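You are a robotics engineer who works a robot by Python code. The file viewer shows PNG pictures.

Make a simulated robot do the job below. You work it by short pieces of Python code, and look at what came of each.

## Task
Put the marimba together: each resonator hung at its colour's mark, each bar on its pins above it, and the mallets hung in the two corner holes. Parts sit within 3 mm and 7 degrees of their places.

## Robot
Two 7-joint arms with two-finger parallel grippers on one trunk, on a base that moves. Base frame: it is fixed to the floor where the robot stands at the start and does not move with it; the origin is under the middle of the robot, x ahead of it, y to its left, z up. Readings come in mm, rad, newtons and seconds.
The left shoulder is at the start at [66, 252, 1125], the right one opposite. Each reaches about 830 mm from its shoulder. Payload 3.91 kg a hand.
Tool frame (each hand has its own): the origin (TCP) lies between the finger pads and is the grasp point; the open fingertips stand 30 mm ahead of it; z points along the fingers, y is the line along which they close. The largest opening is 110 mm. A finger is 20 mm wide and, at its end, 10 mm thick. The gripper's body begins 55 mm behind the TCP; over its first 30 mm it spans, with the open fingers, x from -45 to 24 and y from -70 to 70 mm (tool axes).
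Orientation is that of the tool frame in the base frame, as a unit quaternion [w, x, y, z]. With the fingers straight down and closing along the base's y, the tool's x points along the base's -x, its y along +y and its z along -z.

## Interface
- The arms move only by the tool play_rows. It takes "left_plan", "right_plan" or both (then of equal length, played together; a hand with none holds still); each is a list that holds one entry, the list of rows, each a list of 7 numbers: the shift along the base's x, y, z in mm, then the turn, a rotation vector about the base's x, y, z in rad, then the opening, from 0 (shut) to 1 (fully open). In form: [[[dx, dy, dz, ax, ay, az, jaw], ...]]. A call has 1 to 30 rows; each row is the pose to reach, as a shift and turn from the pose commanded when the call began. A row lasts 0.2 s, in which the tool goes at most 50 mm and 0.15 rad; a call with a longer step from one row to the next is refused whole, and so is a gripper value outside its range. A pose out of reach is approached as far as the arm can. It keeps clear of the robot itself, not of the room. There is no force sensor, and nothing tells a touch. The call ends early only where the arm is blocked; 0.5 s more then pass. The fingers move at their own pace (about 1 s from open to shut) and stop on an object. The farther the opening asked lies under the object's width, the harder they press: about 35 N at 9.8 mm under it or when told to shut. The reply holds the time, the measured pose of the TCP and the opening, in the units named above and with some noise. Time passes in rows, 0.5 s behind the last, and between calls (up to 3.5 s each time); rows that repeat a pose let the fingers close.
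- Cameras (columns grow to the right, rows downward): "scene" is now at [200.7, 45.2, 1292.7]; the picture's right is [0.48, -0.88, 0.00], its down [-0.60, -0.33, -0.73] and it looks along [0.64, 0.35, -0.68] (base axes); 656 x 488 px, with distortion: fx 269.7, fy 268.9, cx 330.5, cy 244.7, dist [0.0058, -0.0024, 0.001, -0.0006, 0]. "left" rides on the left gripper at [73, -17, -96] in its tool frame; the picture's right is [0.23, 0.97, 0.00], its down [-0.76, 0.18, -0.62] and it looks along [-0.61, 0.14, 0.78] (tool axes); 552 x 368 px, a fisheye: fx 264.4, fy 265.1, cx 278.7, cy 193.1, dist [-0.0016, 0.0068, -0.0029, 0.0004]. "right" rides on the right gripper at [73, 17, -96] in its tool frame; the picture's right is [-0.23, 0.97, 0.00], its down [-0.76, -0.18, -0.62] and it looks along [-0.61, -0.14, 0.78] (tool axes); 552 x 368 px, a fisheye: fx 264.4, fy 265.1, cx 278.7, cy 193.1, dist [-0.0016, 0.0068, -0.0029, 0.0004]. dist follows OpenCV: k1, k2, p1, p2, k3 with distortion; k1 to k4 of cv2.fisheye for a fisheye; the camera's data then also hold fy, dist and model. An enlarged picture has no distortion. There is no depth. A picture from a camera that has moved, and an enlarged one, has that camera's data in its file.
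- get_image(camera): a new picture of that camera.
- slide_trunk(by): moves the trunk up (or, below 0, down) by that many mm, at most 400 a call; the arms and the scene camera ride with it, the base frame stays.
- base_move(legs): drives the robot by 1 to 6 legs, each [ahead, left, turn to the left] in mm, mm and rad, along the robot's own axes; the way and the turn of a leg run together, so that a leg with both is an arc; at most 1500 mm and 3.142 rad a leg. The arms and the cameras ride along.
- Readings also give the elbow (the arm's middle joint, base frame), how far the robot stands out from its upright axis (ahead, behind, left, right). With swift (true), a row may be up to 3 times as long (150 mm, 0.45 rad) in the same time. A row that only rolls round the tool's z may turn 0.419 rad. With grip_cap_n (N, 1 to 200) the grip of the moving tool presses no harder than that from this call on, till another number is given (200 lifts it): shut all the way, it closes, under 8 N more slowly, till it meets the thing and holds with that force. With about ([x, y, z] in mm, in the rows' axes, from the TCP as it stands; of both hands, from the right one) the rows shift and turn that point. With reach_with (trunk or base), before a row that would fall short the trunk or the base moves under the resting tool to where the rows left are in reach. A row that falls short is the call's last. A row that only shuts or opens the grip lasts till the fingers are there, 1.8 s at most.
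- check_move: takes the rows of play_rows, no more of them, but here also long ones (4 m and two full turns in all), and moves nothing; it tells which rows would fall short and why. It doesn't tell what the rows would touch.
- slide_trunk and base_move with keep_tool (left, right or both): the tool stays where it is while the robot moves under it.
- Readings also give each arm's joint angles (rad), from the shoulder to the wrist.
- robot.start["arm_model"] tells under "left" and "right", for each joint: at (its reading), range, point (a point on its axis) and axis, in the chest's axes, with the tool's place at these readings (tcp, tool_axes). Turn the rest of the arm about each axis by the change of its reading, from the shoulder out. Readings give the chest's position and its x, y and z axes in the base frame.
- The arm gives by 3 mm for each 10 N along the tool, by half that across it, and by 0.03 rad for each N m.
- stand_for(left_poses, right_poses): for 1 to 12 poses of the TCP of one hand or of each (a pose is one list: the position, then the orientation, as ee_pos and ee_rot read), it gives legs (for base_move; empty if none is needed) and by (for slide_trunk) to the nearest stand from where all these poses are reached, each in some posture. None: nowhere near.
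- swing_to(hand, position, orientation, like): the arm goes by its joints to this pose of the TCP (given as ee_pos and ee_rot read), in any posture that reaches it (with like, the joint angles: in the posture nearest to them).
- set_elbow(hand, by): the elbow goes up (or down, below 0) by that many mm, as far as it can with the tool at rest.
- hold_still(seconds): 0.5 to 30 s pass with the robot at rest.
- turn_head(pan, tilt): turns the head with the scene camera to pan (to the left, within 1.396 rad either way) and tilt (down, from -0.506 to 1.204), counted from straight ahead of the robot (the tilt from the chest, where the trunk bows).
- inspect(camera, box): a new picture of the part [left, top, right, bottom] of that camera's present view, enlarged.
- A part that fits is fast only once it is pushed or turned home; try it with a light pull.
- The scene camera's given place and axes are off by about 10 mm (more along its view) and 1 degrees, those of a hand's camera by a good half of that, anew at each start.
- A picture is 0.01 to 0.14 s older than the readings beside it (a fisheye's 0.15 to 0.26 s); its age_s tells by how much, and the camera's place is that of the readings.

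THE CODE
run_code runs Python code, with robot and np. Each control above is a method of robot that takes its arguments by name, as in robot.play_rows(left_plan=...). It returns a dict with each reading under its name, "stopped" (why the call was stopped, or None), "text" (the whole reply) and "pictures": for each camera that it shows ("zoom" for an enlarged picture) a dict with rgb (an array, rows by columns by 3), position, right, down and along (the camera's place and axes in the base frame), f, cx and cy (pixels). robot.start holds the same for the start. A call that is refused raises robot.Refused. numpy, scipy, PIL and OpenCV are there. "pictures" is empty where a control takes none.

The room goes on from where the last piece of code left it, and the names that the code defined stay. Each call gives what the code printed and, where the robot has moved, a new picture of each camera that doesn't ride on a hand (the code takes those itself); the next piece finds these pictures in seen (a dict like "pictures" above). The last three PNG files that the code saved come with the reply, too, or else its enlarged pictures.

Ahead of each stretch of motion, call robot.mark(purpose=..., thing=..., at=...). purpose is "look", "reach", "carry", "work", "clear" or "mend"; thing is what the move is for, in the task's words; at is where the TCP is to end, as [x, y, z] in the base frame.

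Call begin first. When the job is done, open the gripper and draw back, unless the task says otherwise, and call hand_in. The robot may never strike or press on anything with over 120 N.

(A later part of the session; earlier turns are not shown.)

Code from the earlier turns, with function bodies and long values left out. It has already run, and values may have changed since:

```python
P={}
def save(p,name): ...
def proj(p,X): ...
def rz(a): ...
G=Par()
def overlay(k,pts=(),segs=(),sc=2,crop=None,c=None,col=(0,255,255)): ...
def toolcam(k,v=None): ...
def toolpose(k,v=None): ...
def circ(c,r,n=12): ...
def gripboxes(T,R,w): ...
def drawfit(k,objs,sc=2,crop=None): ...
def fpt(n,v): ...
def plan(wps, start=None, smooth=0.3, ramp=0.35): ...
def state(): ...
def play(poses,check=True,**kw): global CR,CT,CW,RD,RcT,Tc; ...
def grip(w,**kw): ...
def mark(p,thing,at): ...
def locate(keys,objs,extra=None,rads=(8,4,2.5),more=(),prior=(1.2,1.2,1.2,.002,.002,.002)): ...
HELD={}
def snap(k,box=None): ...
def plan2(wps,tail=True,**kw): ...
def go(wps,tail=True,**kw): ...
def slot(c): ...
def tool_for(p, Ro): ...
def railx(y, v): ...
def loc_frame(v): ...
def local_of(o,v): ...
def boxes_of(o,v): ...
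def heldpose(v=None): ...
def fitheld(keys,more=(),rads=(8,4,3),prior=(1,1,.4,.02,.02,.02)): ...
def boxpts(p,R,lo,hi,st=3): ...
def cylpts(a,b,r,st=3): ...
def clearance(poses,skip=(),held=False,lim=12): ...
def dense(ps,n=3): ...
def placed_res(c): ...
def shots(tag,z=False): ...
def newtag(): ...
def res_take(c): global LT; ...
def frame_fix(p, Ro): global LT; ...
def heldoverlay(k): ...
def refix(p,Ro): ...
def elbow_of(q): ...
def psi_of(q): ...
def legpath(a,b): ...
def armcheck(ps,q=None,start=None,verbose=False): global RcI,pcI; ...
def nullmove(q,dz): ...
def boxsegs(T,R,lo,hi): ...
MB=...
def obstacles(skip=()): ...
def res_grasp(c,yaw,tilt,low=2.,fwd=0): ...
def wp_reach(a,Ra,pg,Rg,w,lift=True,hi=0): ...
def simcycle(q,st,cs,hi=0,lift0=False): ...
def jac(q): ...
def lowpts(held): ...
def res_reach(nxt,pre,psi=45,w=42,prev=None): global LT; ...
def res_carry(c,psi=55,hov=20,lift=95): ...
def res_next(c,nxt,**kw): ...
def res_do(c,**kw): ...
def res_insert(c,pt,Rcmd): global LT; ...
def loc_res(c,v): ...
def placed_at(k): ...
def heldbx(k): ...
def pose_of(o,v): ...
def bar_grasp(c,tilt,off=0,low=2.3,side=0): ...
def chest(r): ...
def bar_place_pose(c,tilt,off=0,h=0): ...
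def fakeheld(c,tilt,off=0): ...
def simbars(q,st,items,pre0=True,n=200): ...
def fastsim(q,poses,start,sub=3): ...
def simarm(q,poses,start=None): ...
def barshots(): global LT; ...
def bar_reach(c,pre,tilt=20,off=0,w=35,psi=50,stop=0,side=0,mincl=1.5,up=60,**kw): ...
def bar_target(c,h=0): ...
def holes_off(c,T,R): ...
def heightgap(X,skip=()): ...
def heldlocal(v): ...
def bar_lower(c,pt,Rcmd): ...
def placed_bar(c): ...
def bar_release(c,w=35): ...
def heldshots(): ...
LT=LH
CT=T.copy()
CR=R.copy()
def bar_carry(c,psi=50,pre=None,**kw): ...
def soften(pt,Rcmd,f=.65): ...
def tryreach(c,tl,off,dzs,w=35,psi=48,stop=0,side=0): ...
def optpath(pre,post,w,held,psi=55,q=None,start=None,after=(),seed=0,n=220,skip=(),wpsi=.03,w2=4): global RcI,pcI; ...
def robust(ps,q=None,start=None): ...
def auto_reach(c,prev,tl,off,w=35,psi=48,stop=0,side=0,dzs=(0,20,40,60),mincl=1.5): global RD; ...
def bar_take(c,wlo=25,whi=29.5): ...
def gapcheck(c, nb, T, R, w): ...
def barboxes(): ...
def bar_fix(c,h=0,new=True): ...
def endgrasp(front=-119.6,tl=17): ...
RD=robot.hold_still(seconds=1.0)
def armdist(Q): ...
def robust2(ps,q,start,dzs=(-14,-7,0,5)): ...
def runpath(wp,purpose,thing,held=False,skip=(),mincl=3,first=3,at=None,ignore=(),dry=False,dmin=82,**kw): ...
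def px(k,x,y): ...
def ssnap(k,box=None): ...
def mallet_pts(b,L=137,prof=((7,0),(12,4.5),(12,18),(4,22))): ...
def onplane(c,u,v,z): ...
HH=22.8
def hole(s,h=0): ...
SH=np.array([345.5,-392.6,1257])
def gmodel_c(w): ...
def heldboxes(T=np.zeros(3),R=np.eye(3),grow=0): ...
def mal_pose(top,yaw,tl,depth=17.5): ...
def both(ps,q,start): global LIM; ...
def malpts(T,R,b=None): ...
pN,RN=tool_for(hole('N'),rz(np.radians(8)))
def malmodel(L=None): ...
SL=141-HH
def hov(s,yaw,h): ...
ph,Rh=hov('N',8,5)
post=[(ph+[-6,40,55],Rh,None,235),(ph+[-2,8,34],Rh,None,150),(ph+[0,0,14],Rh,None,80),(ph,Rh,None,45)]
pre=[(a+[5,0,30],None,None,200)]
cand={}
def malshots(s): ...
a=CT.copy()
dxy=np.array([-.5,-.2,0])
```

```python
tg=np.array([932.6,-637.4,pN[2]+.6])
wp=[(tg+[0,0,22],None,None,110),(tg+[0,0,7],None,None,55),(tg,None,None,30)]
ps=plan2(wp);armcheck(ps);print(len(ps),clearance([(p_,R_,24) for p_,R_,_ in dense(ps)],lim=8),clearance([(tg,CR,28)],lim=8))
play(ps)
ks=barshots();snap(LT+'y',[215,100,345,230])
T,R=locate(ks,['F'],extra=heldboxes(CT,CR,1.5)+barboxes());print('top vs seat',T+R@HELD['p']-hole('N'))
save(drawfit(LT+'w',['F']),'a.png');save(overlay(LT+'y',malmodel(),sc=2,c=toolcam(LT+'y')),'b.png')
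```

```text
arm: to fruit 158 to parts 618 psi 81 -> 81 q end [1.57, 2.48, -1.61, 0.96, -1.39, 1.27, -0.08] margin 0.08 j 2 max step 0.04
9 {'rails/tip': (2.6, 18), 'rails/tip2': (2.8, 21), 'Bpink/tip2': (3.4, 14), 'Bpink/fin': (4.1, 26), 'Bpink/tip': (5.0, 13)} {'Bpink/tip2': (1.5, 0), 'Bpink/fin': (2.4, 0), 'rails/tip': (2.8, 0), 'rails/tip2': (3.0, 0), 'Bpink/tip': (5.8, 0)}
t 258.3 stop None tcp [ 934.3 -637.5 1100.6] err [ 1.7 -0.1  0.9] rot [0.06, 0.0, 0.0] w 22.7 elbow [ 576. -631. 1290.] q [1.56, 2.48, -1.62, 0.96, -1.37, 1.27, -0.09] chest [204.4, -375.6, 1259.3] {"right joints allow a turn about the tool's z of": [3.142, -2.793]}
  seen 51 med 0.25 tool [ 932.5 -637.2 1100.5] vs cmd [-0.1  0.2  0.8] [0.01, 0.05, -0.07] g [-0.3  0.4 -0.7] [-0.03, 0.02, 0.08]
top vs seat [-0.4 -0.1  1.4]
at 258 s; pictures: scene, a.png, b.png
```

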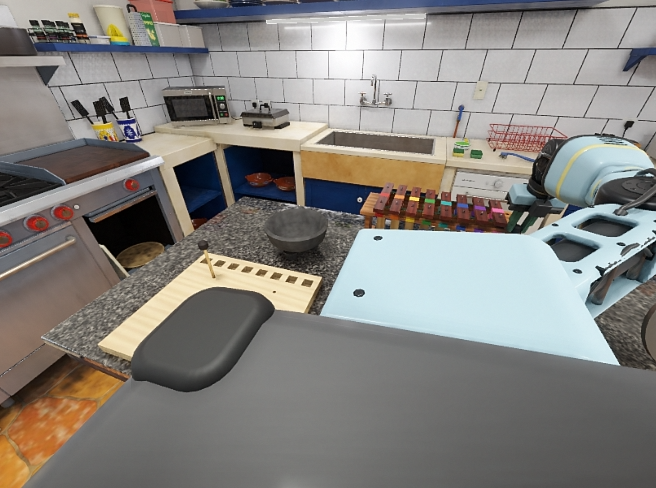

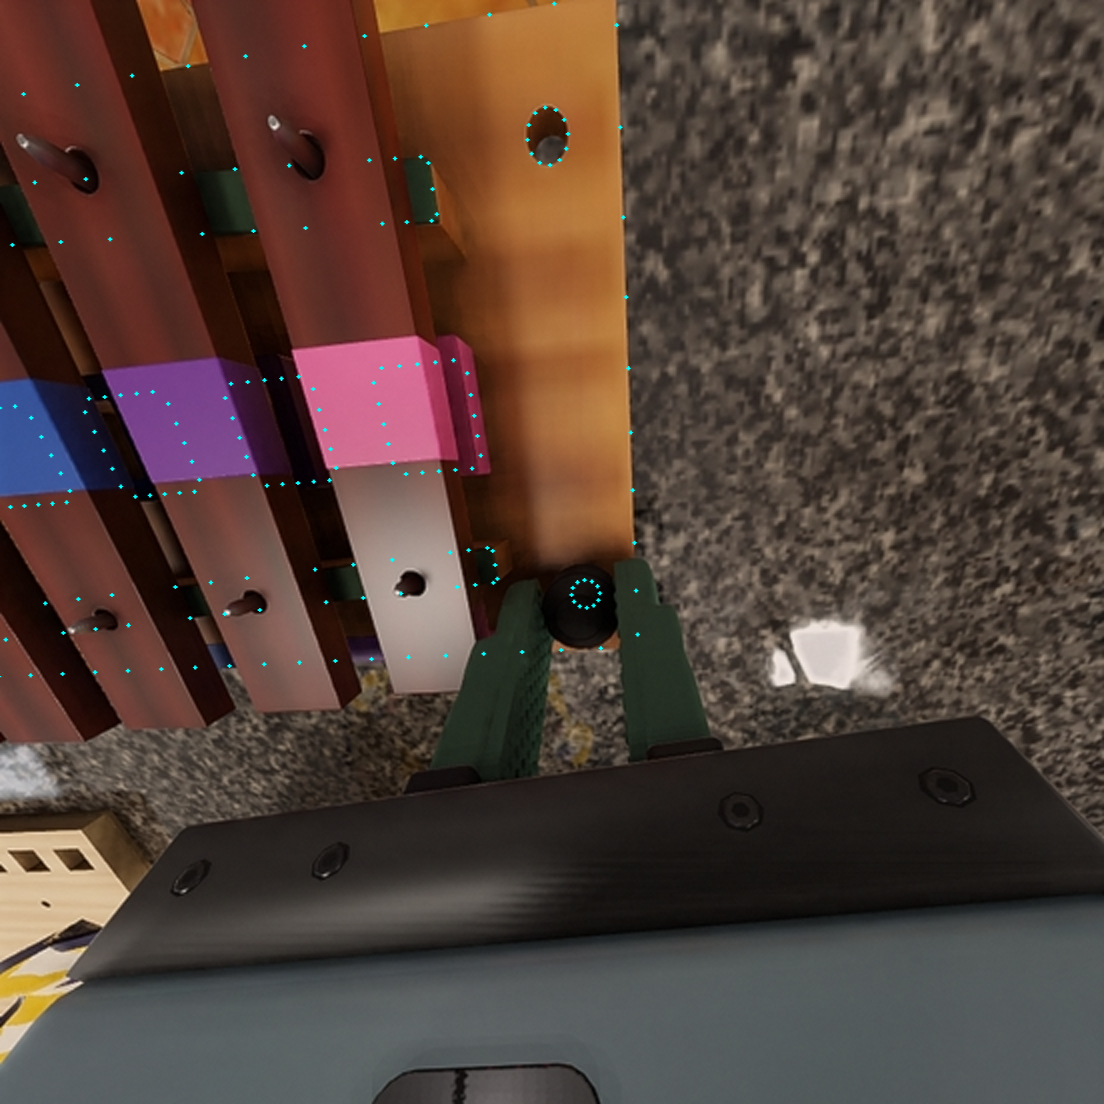

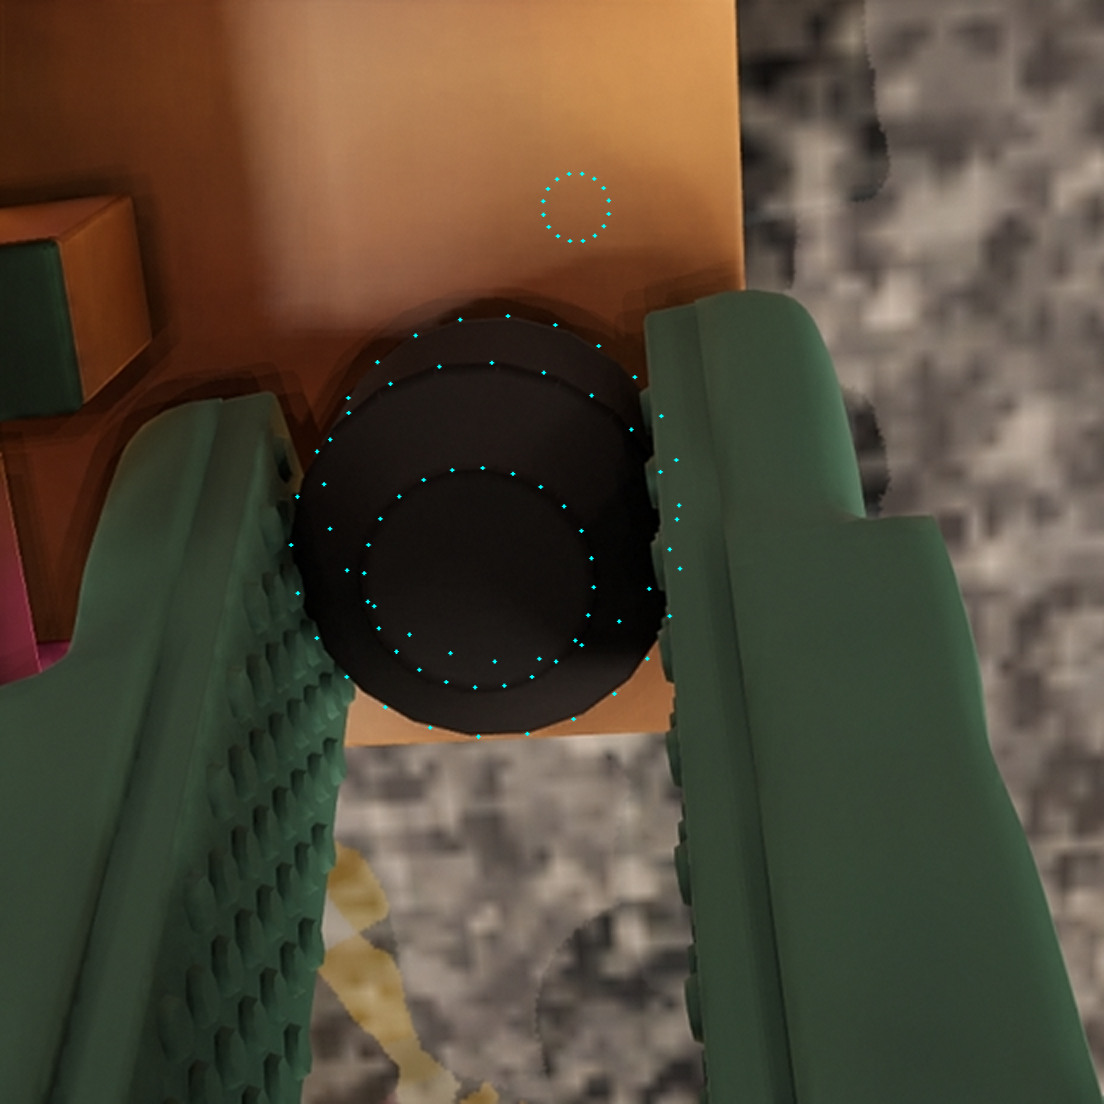

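```python
a=CT.copy();wr=28.5;pre=[(a+[0,0,24],None,wr,70),(a+[-2,3,52],None,wr,180)];st=(pre[-1][0],CR,wr)
armcheck([(CT,CR,0)]);q1=fastsim(RD['right_joint angles'],plan([(st[0],None,None,100)]),(CT,CR))[0][-1]
cand={}
for dz in(0,60):
  q=nullmove(q1,dz) if dz else q1;print('raise',dz,round(psi_of(q)),q.round(2))
  for yaw in(40,60):
    pg,Rg=mal_pose(MB['L'][1]+[0,0,.3],yaw,45,16.5);w=42
    post=[(pg-Rg[:,2]*45+[0,0,20],Rg,w,235),(pg-Rg[:,2]*18+[0,0,3],Rg,w,130),(pg,Rg,w,50)]
    wp=optpath([],post,w,False,psi=45,q=q,start=st,w2=1,wpsi=.02,n=140);ps=plan2(wp,start=st);Q,dm,dl,mg=armcheck(ps,q,st);robust2(ps,q,st,(-20,-10,0,5));print(yaw,len(ps),clearance(dense(ps)[4:],lim=25));cand[dz,yaw]=wp
```

```text
arm: to fruit 159 to parts 618 psi 80 -> 80 q end [1.56, 2.48, -1.62, 0.96, -1.37, 1.26, -0.08] margin 0.08 j 2 max step 0
raise 0 80 [ 1.5  2.5 -1.5  0.9 -1.3  1.3 -0.1]
  via [ 83. -45. 103. -95. -52. 100. 108. -19.] cost 6.75
  arm: to fruit 168 to parts 209 psi 79 -> 42 q end [-0.65, 2.32, 0.24, 1.76, -2.1, 0.91, 1.97] margin 0.05 j 2 max step 0.2
  (dz,psi,q2min,step,q6min,fruit) [(-20, 51, 1.84, 0.37, 1.02, 162), (-10, 47, 2.04, 0.24, 0.97, 165), (0, 42, 2.17, 0.2, 0.91, 168), (5, 42, 2.17, 0.2, 0.91, 170)]
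40 25 {'ML/tip': (8.8, 63), 'ML/tip2': (8.8, 64), 'ML/fin': (19.0, 70)}
  via [  86.  -80.   74. -146.  -45.   74.  126.  -48.] cost 6.74
  arm: to fruit 168 to parts 209 psi 79 -> 53 q end [-0.55, 2.1, 0.23, 1.82, -2.26, 0.74, 1.63] margin 0.05 j 2 max step 0.21
  (dz,psi,q2min,step,q6min,fruit) [(-20, 59, 1.74, 0.28, 0.8, 156), (-10, 56, 1.93, 0.23, 0.78, 165), (0, 53, 2.04, 0.21, 0.74, 168), (5, 53, 2.04, 0.21, 0.74, 170)]
60 25 {'ML/tip': (8.9, 62), 'ML/tip2': (8.9, 64), 'ML/fin': (19.1, 70)}
raise 60 46 [ 1.1  2.5 -1.9  0.9 -0.8  1.1 -0.2]
  via [  73.  -35.   16. -253.   21.   26.  -13.  -88.] cost 6.48
  arm: to fruit 178 to parts 209 psi 45 -> 29 q end [-0.61, 2.49, 0.06, 1.76, -2.04, 0.75, 2.08] margin 0.05 j 2 max step 0.21
  (dz,psi,q2min,step,q6min,fruit) [(-20, 29, 2.49, 0.21, 0.6, 176), (-10, 29, 2.49, 0.21, 0.6, 177), (0, 29, 2.47, 0.21, 0.6, 178), (5, 29, 2.47, 0.21, 0.6, 179)]
40 24 {'ML/tip': (8.8, 60), 'ML/tip2': (8.8, 61), 'ML/fin': (19.0, 67)}
  via [  36.   80.    8. -163.  -21.   93.   15.    5.] cost 6.24
  arm: to fruit 178 to parts 209 psi 45 -> 37 q end [-0.5, 2.31, 0.01, 1.82, -2.29, 0.56, 1.87] margin 0.05 j 2 max step 0.2
  (dz,psi,q2min,step,q6min,fruit) [(-20, 37, 2.31, 0.2, 0.38, 176), (-10, 37, 2.31, 0.2, 0.38, 177), (0, 37, 2.31, 0.2, 0.38, 178), (5, 37, 2.31, 0.2, 0.38, 179)]
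60 24 {'ML/tip': (8.9, 59), 'ML/tip2': (8.9, 61), 'ML/fin': (19.1, 67)}
at 258 s; pictures: none, as the robot has not moved
```

```python
mark('clear','mallet',pre[-1][0]);grip(wr);go(pre,tail=False)
hN=fpt('mh_N',G.v);MB['N']=(hN-[0,0,5],hN+[0,0,HH])
RD=robot.set_elbow(hand='right',by=60);state();print(psi_of(np.array(RD['right_joint angles'])))
ks=barshots();snap(LT+'y',[235,90,345,200]);T,R=locate(ks,['F'],extra=barboxes()+[(b,np.eye(3),[-14,-14,-23],[14,14,2]) for a_,b in MB.values()]+gripboxes(CT,CR,30))
def headpts(b): return np.vstack([circ(b-[0,0,z],r,24)[0] for r,z in((6.8,0),(11.9,4.5),(11.9,18))])
save(overlay(LT+'y',headpts(hole('N')),sc=2),'a.png');save(overlay(LT+'w',sc=2),'b.png')
ps=runpath(cand[60,40],'reach','mallet',dry=True);both(ps,np.array(RD['right_joint angles']),(CT,CR));print(clearance(dense(ps),lim=25))
```

```text
t 258.9 stop None tcp [ 934.2 -637.6 1100.4] err [ 1.6 -0.2  0.7] rot [0.17, -0.0, 0.01] w 28.5 elbow [ 576. -631. 1290.] q [1.56, 2.48, -1.62, 0.95, -1.37, 1.27, -0.09] chest [204.4, -375.6, 1259.3] {"right joints allow a turn about the tool's z of": [3.142, -2.793]}
t 260.1 stop None tcp [ 931.8 -634.1 1152.5] err [1.2 0.3 0.8] rot [0.06, 0.0, 0.0] w 28.5 elbow [ 573. -628. 1321.] q [1.46, 2.49, -1.52, 0.94, -1.32, 1.34, -0.09] chest [204.4, -375.5, 1259.3] {"right joints allow a turn about the tool's z of": [3.142, -2.793]}
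t 261.2 stop None tcp [ 932.  -633.8 1152.2] err [1.4 0.6 0.5] rot [-0.05, 0.13, -0.01] w 28.5 elbow [ 581. -599. 1372.] q [1.18, 2.46, -1.81, 0.94, -0.82, 1.13, -0.22] chest [204.2, -375.1, 1258.3] {}
50.102907892991844
  seen 85 med 0.25 tool [ 930.4 -634.  1152.1] vs cmd [-0.2  0.4  0.5] [0.0, 0.18, -0.1] g [-0.2  0.3 -0.3] [-0.06, -0.08, 0.07]
24 rows {}
  arm: to fruit 177 to parts 209 psi 49 -> 29 q end [-0.6, 2.49, 0.06, 1.76, -2.03, 0.75, 2.08] margin 0.05 j 2 max step 0.21
  if the elbow began 5 mm off: [(29, 2.49, 0.21, 0.61), (29, 2.47, 0.21, 0.61)]
  LIM 0.052  (dz,psi,q2min,step,q6min,fruit) [(-10, 29, 2.49, 0.21, 0.61, 175), (0, 29, 2.48, 0.21, 0.61, 177), (5, 29, 2.47, 0.21, 0.61, 177)]
  LIM 0.025  (dz,psi,q2min,step,q6min,fruit) [(-10, 27, 2.45, 0.2, 0.59, 175), (0, 27, 2.48, 0.22, 0.57, 177), (5, 27, 2.47, 0.22, 0.57, 177)]
  LIM 0.0  (dz,psi,q2min,step,q6min,fruit) [(-10, 25, 2.45, 0.21, 0.56, 175), (0, 25, 2.48, 0.24, 0.55, 177), (5, 25, 2.47, 0.24, 0.54, 177)]
{'ML/tip': (8.8, 64), 'ML/tip2': (8.8, 65), 'ML/fin': (19.0, 71), 'pins/tip': (24.2, 1)}
at 261 s; pictures: scene, a.png, b.png
```

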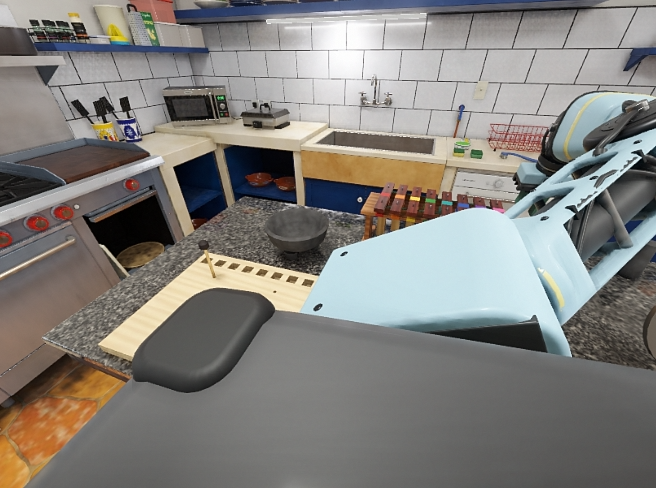

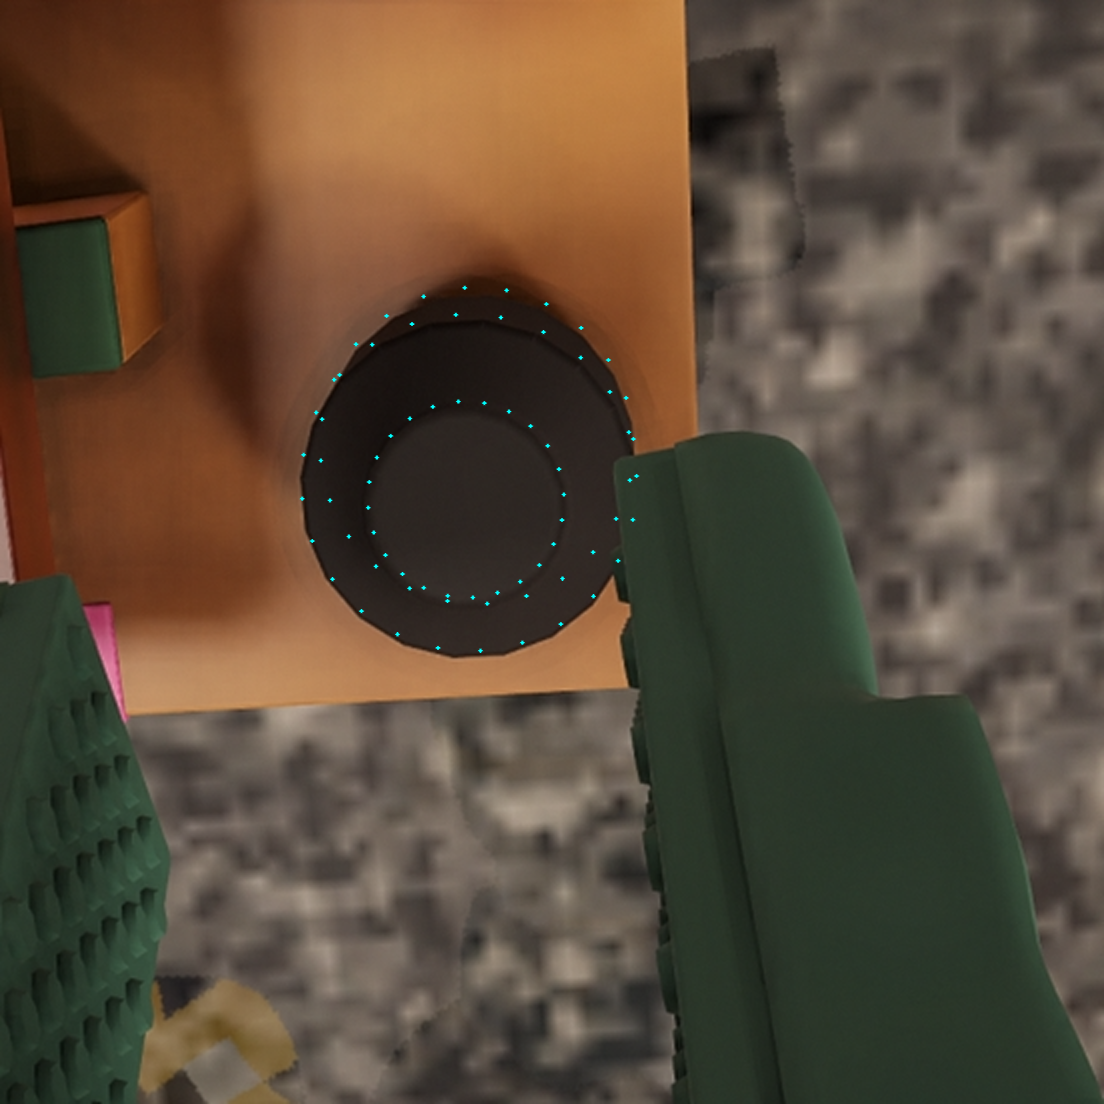

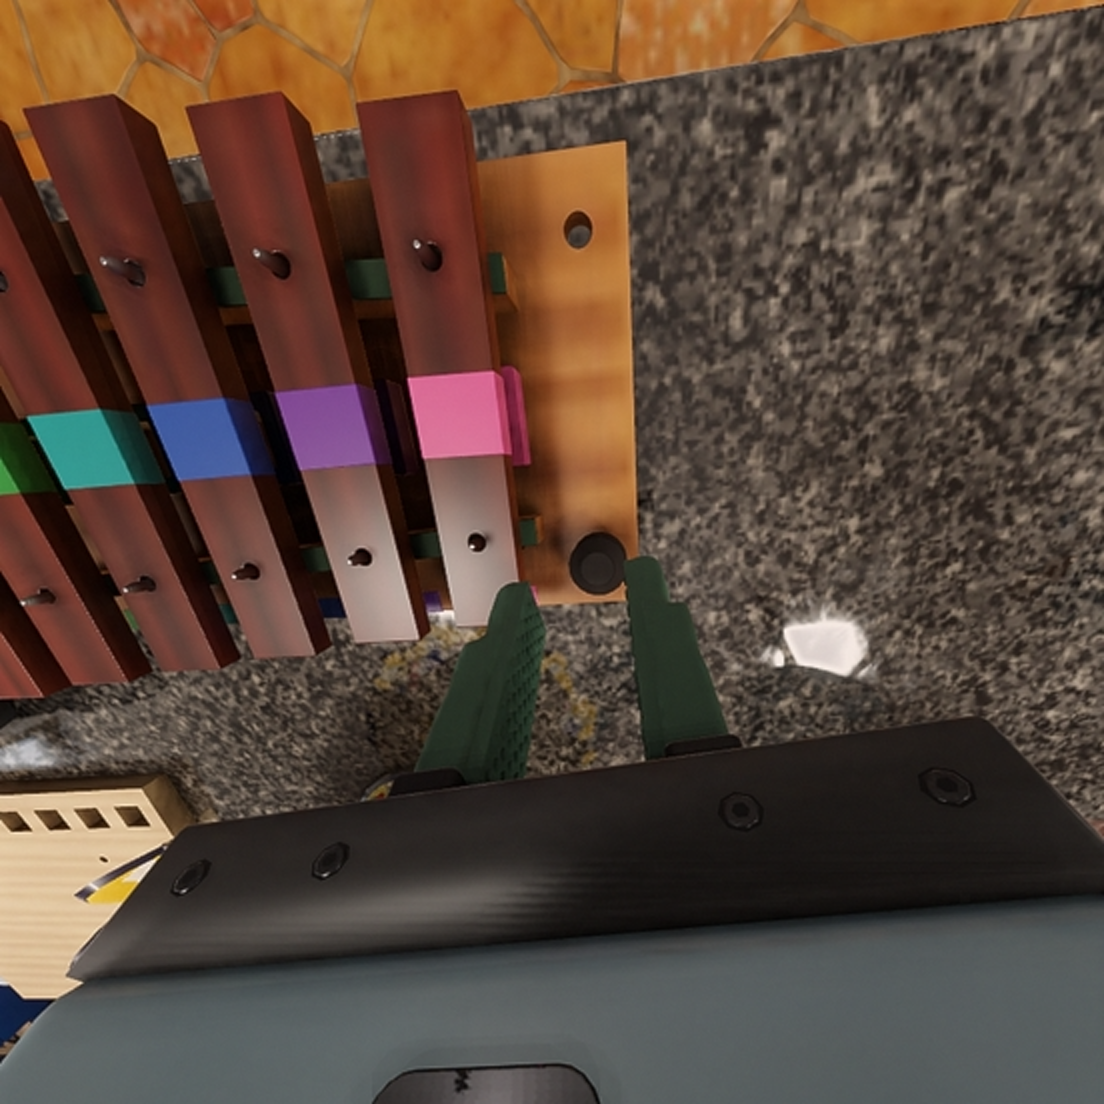

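```python
pg,Rg=mal_pose(MB['L'][1]+[0,0,.3],40,45,16.5)
runpath(cand[60,40],'reach','mallet',mincl=3,at=pg)
ks=barshots();snap(LT+'y',[225,110,345,230]);ssnap('zg'+LT,[170,215,240,290])
save(overlay(LT+'y',malpts(0,0,MB['L'][1]),sc=2),'a.png');save(P[LT+'w']['rgb'],'b.png');save(overlay('zg'+LT,[MB['L'][0],MB['L'][1]],sc=2),'c.png')
```

```text
24 rows {}
  arm: to fruit 177 to parts 209 psi 49 -> 29 q end [-0.6, 2.49, 0.06, 1.76, -2.03, 0.75, 2.08] margin 0.05 j 2 max step 0.21
  if the elbow began 5 mm off: [(29, 2.49, 0.21, 0.61), (29, 2.47, 0.21, 0.61)]
t 266.3 stop None tcp [ 610.8  115.2 1078.5] err [0.8 0.1 1.1] rot [0.03, -0.04, 0.07] w 41.5 elbow [ 585. -207. 1396.] q [-0.67, 2.3, 0.26, 1.75, -2.11, 0.93, 1.95] chest [205.1, -377.0, 1260.1] {"right joints allow a turn about the tool's z of": [1.222, -5.061]}
  joints vs forecast 0.21 psi 43
at 266 s; pictures: scene, a.png, b.png, c.png
```

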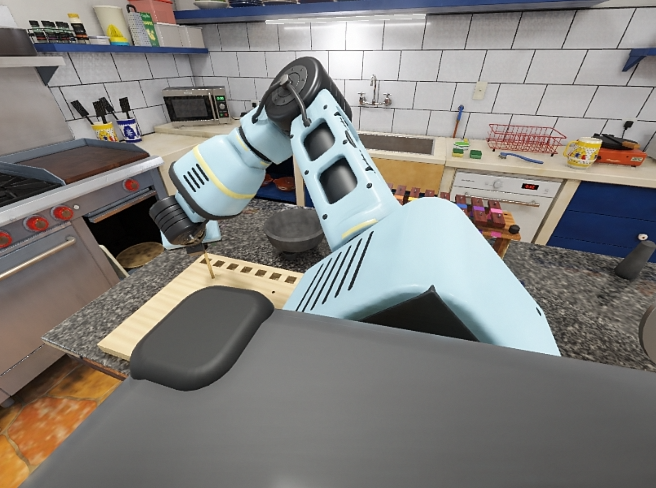

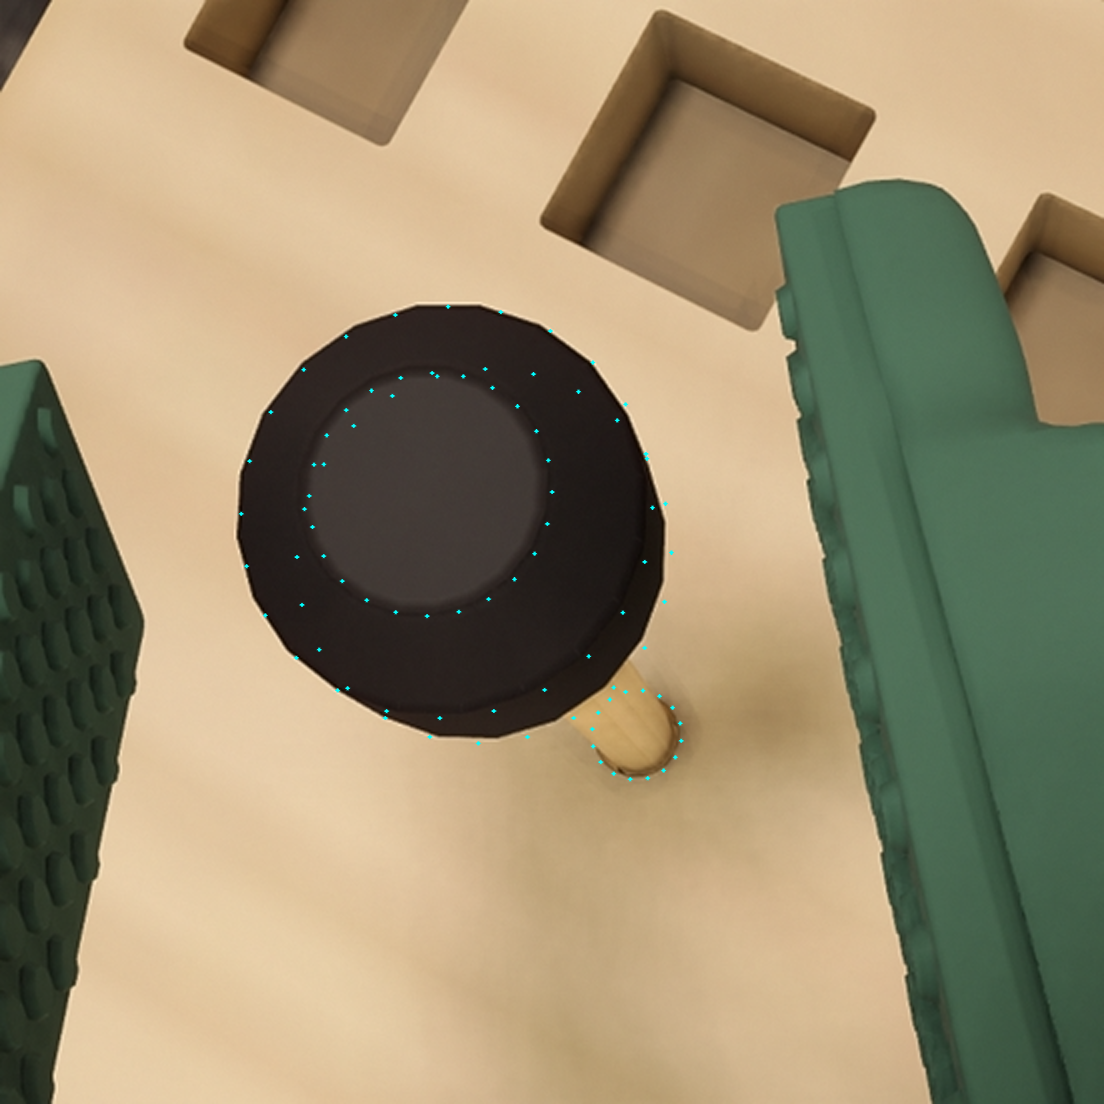

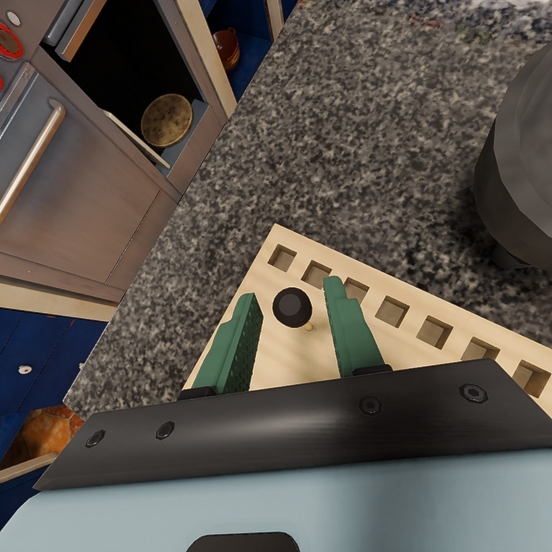

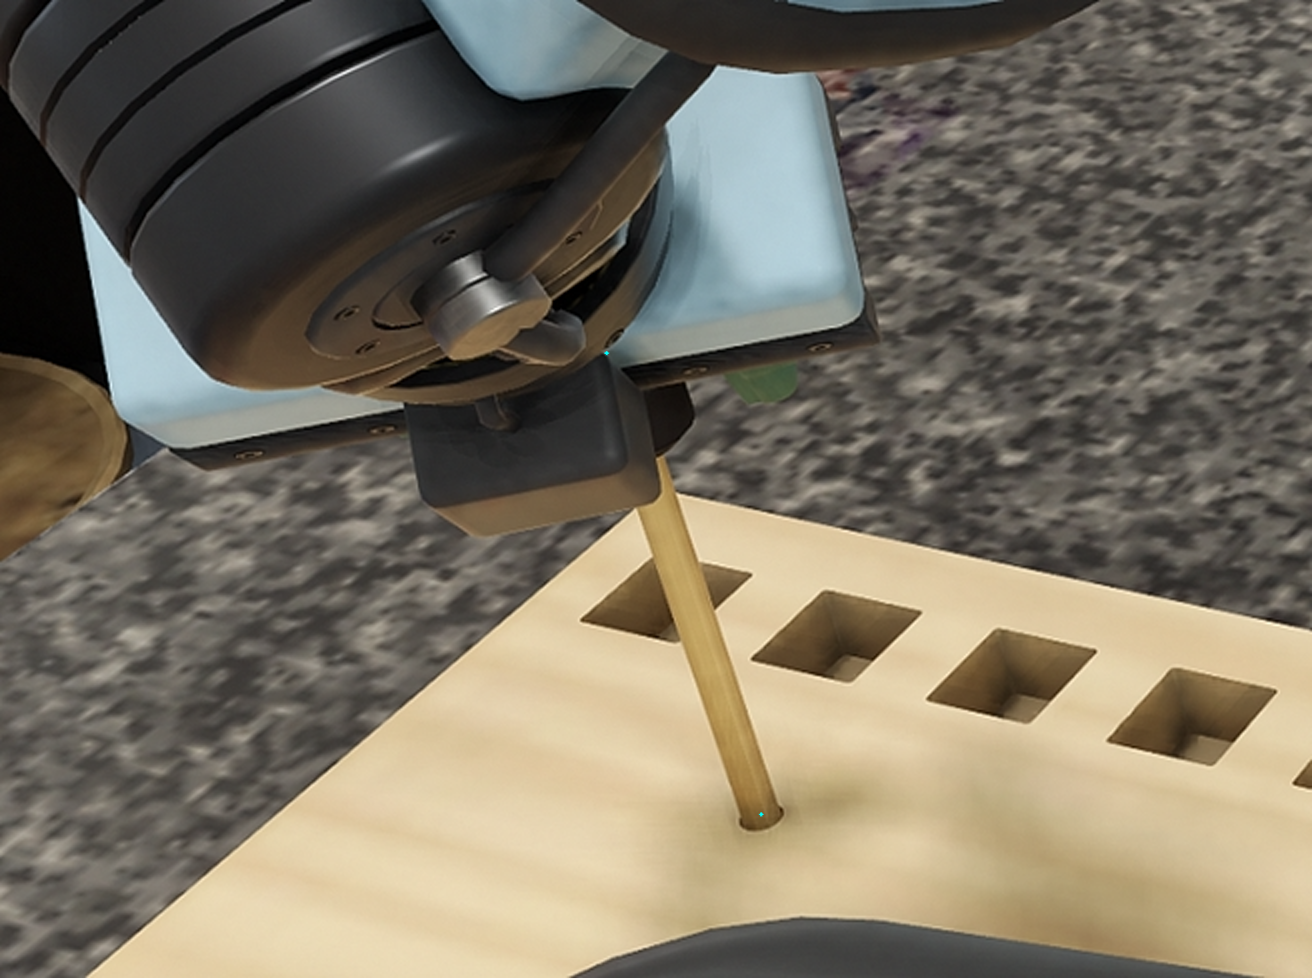

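```python
grip(0);assert 21.5<RD['right_width']<24
ks=barshots();snap(LT+'y',[240,130,330,220]);kL=LT
T,R=toolpose(LT+'y');top=MB['L'][1]+[0,0,.3]
HELD.clear();HELD.update(o='ML',p=R.T@(top-T),R=R.T@rz(np.radians(40)),len=141);del MB['L'];print(HELD['p'])
save(overlay(LT+'y',malmodel(),sc=2,c=toolcam(LT+'y')),'a.png')
pF,RF=tool_for(hole('F',8),rz(0));print(pF)
mark('carry','mallet',pF);a=CT.copy();go([(a+[0,0,22],None,None,60),(a+[0,0,45],None,None,110)])
ks=barshots();snap(LT+'y',[240,130,330,220]);ssnap('zg'+LT,[165,205,240,290])
T,R=toolpose(LT+'y')
save(overlay(LT+'y',malmodel(),sc=2,c=toolcam(LT+'y')),'b.png');save(overlay('zg'+LT,malmodel()@R.T+T,sc=2),'c.png')
```

```text
t 267.1 stop None tcp [ 611.   115.  1078.4] err [ 0.9 -0.1  1. ] rot [0.03, -0.04, 0.07] w 22.5 elbow [ 582. -207. 1394.] q [-0.67, 2.3, 0.26, 1.75, -2.11, 0.93, 1.95] chest [205.2, -377.0, 1260.1] {"right joints allow a turn about the tool's z of": [1.222, -5.061]}
[ 2.5  0.  19.2]
[1033.6 -636.4 1104.3]
t 268.5 stop None tcp [ 608.9  115.3 1121.8] err [-1.2  0.2 -0.6] rot [0.03, -0.04, 0.07] w 22.7 elbow [ 585. -226. 1413.] q [-0.56, 2.3, 0.26, 1.76, -2.01, 0.97, 1.84] chest [205.2, -377.0, 1260.1] {"right joints allow a turn about the tool's z of": [1.222, -4.887]}
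at 269 s; pictures: scene, a.png, b.png, c.png
```

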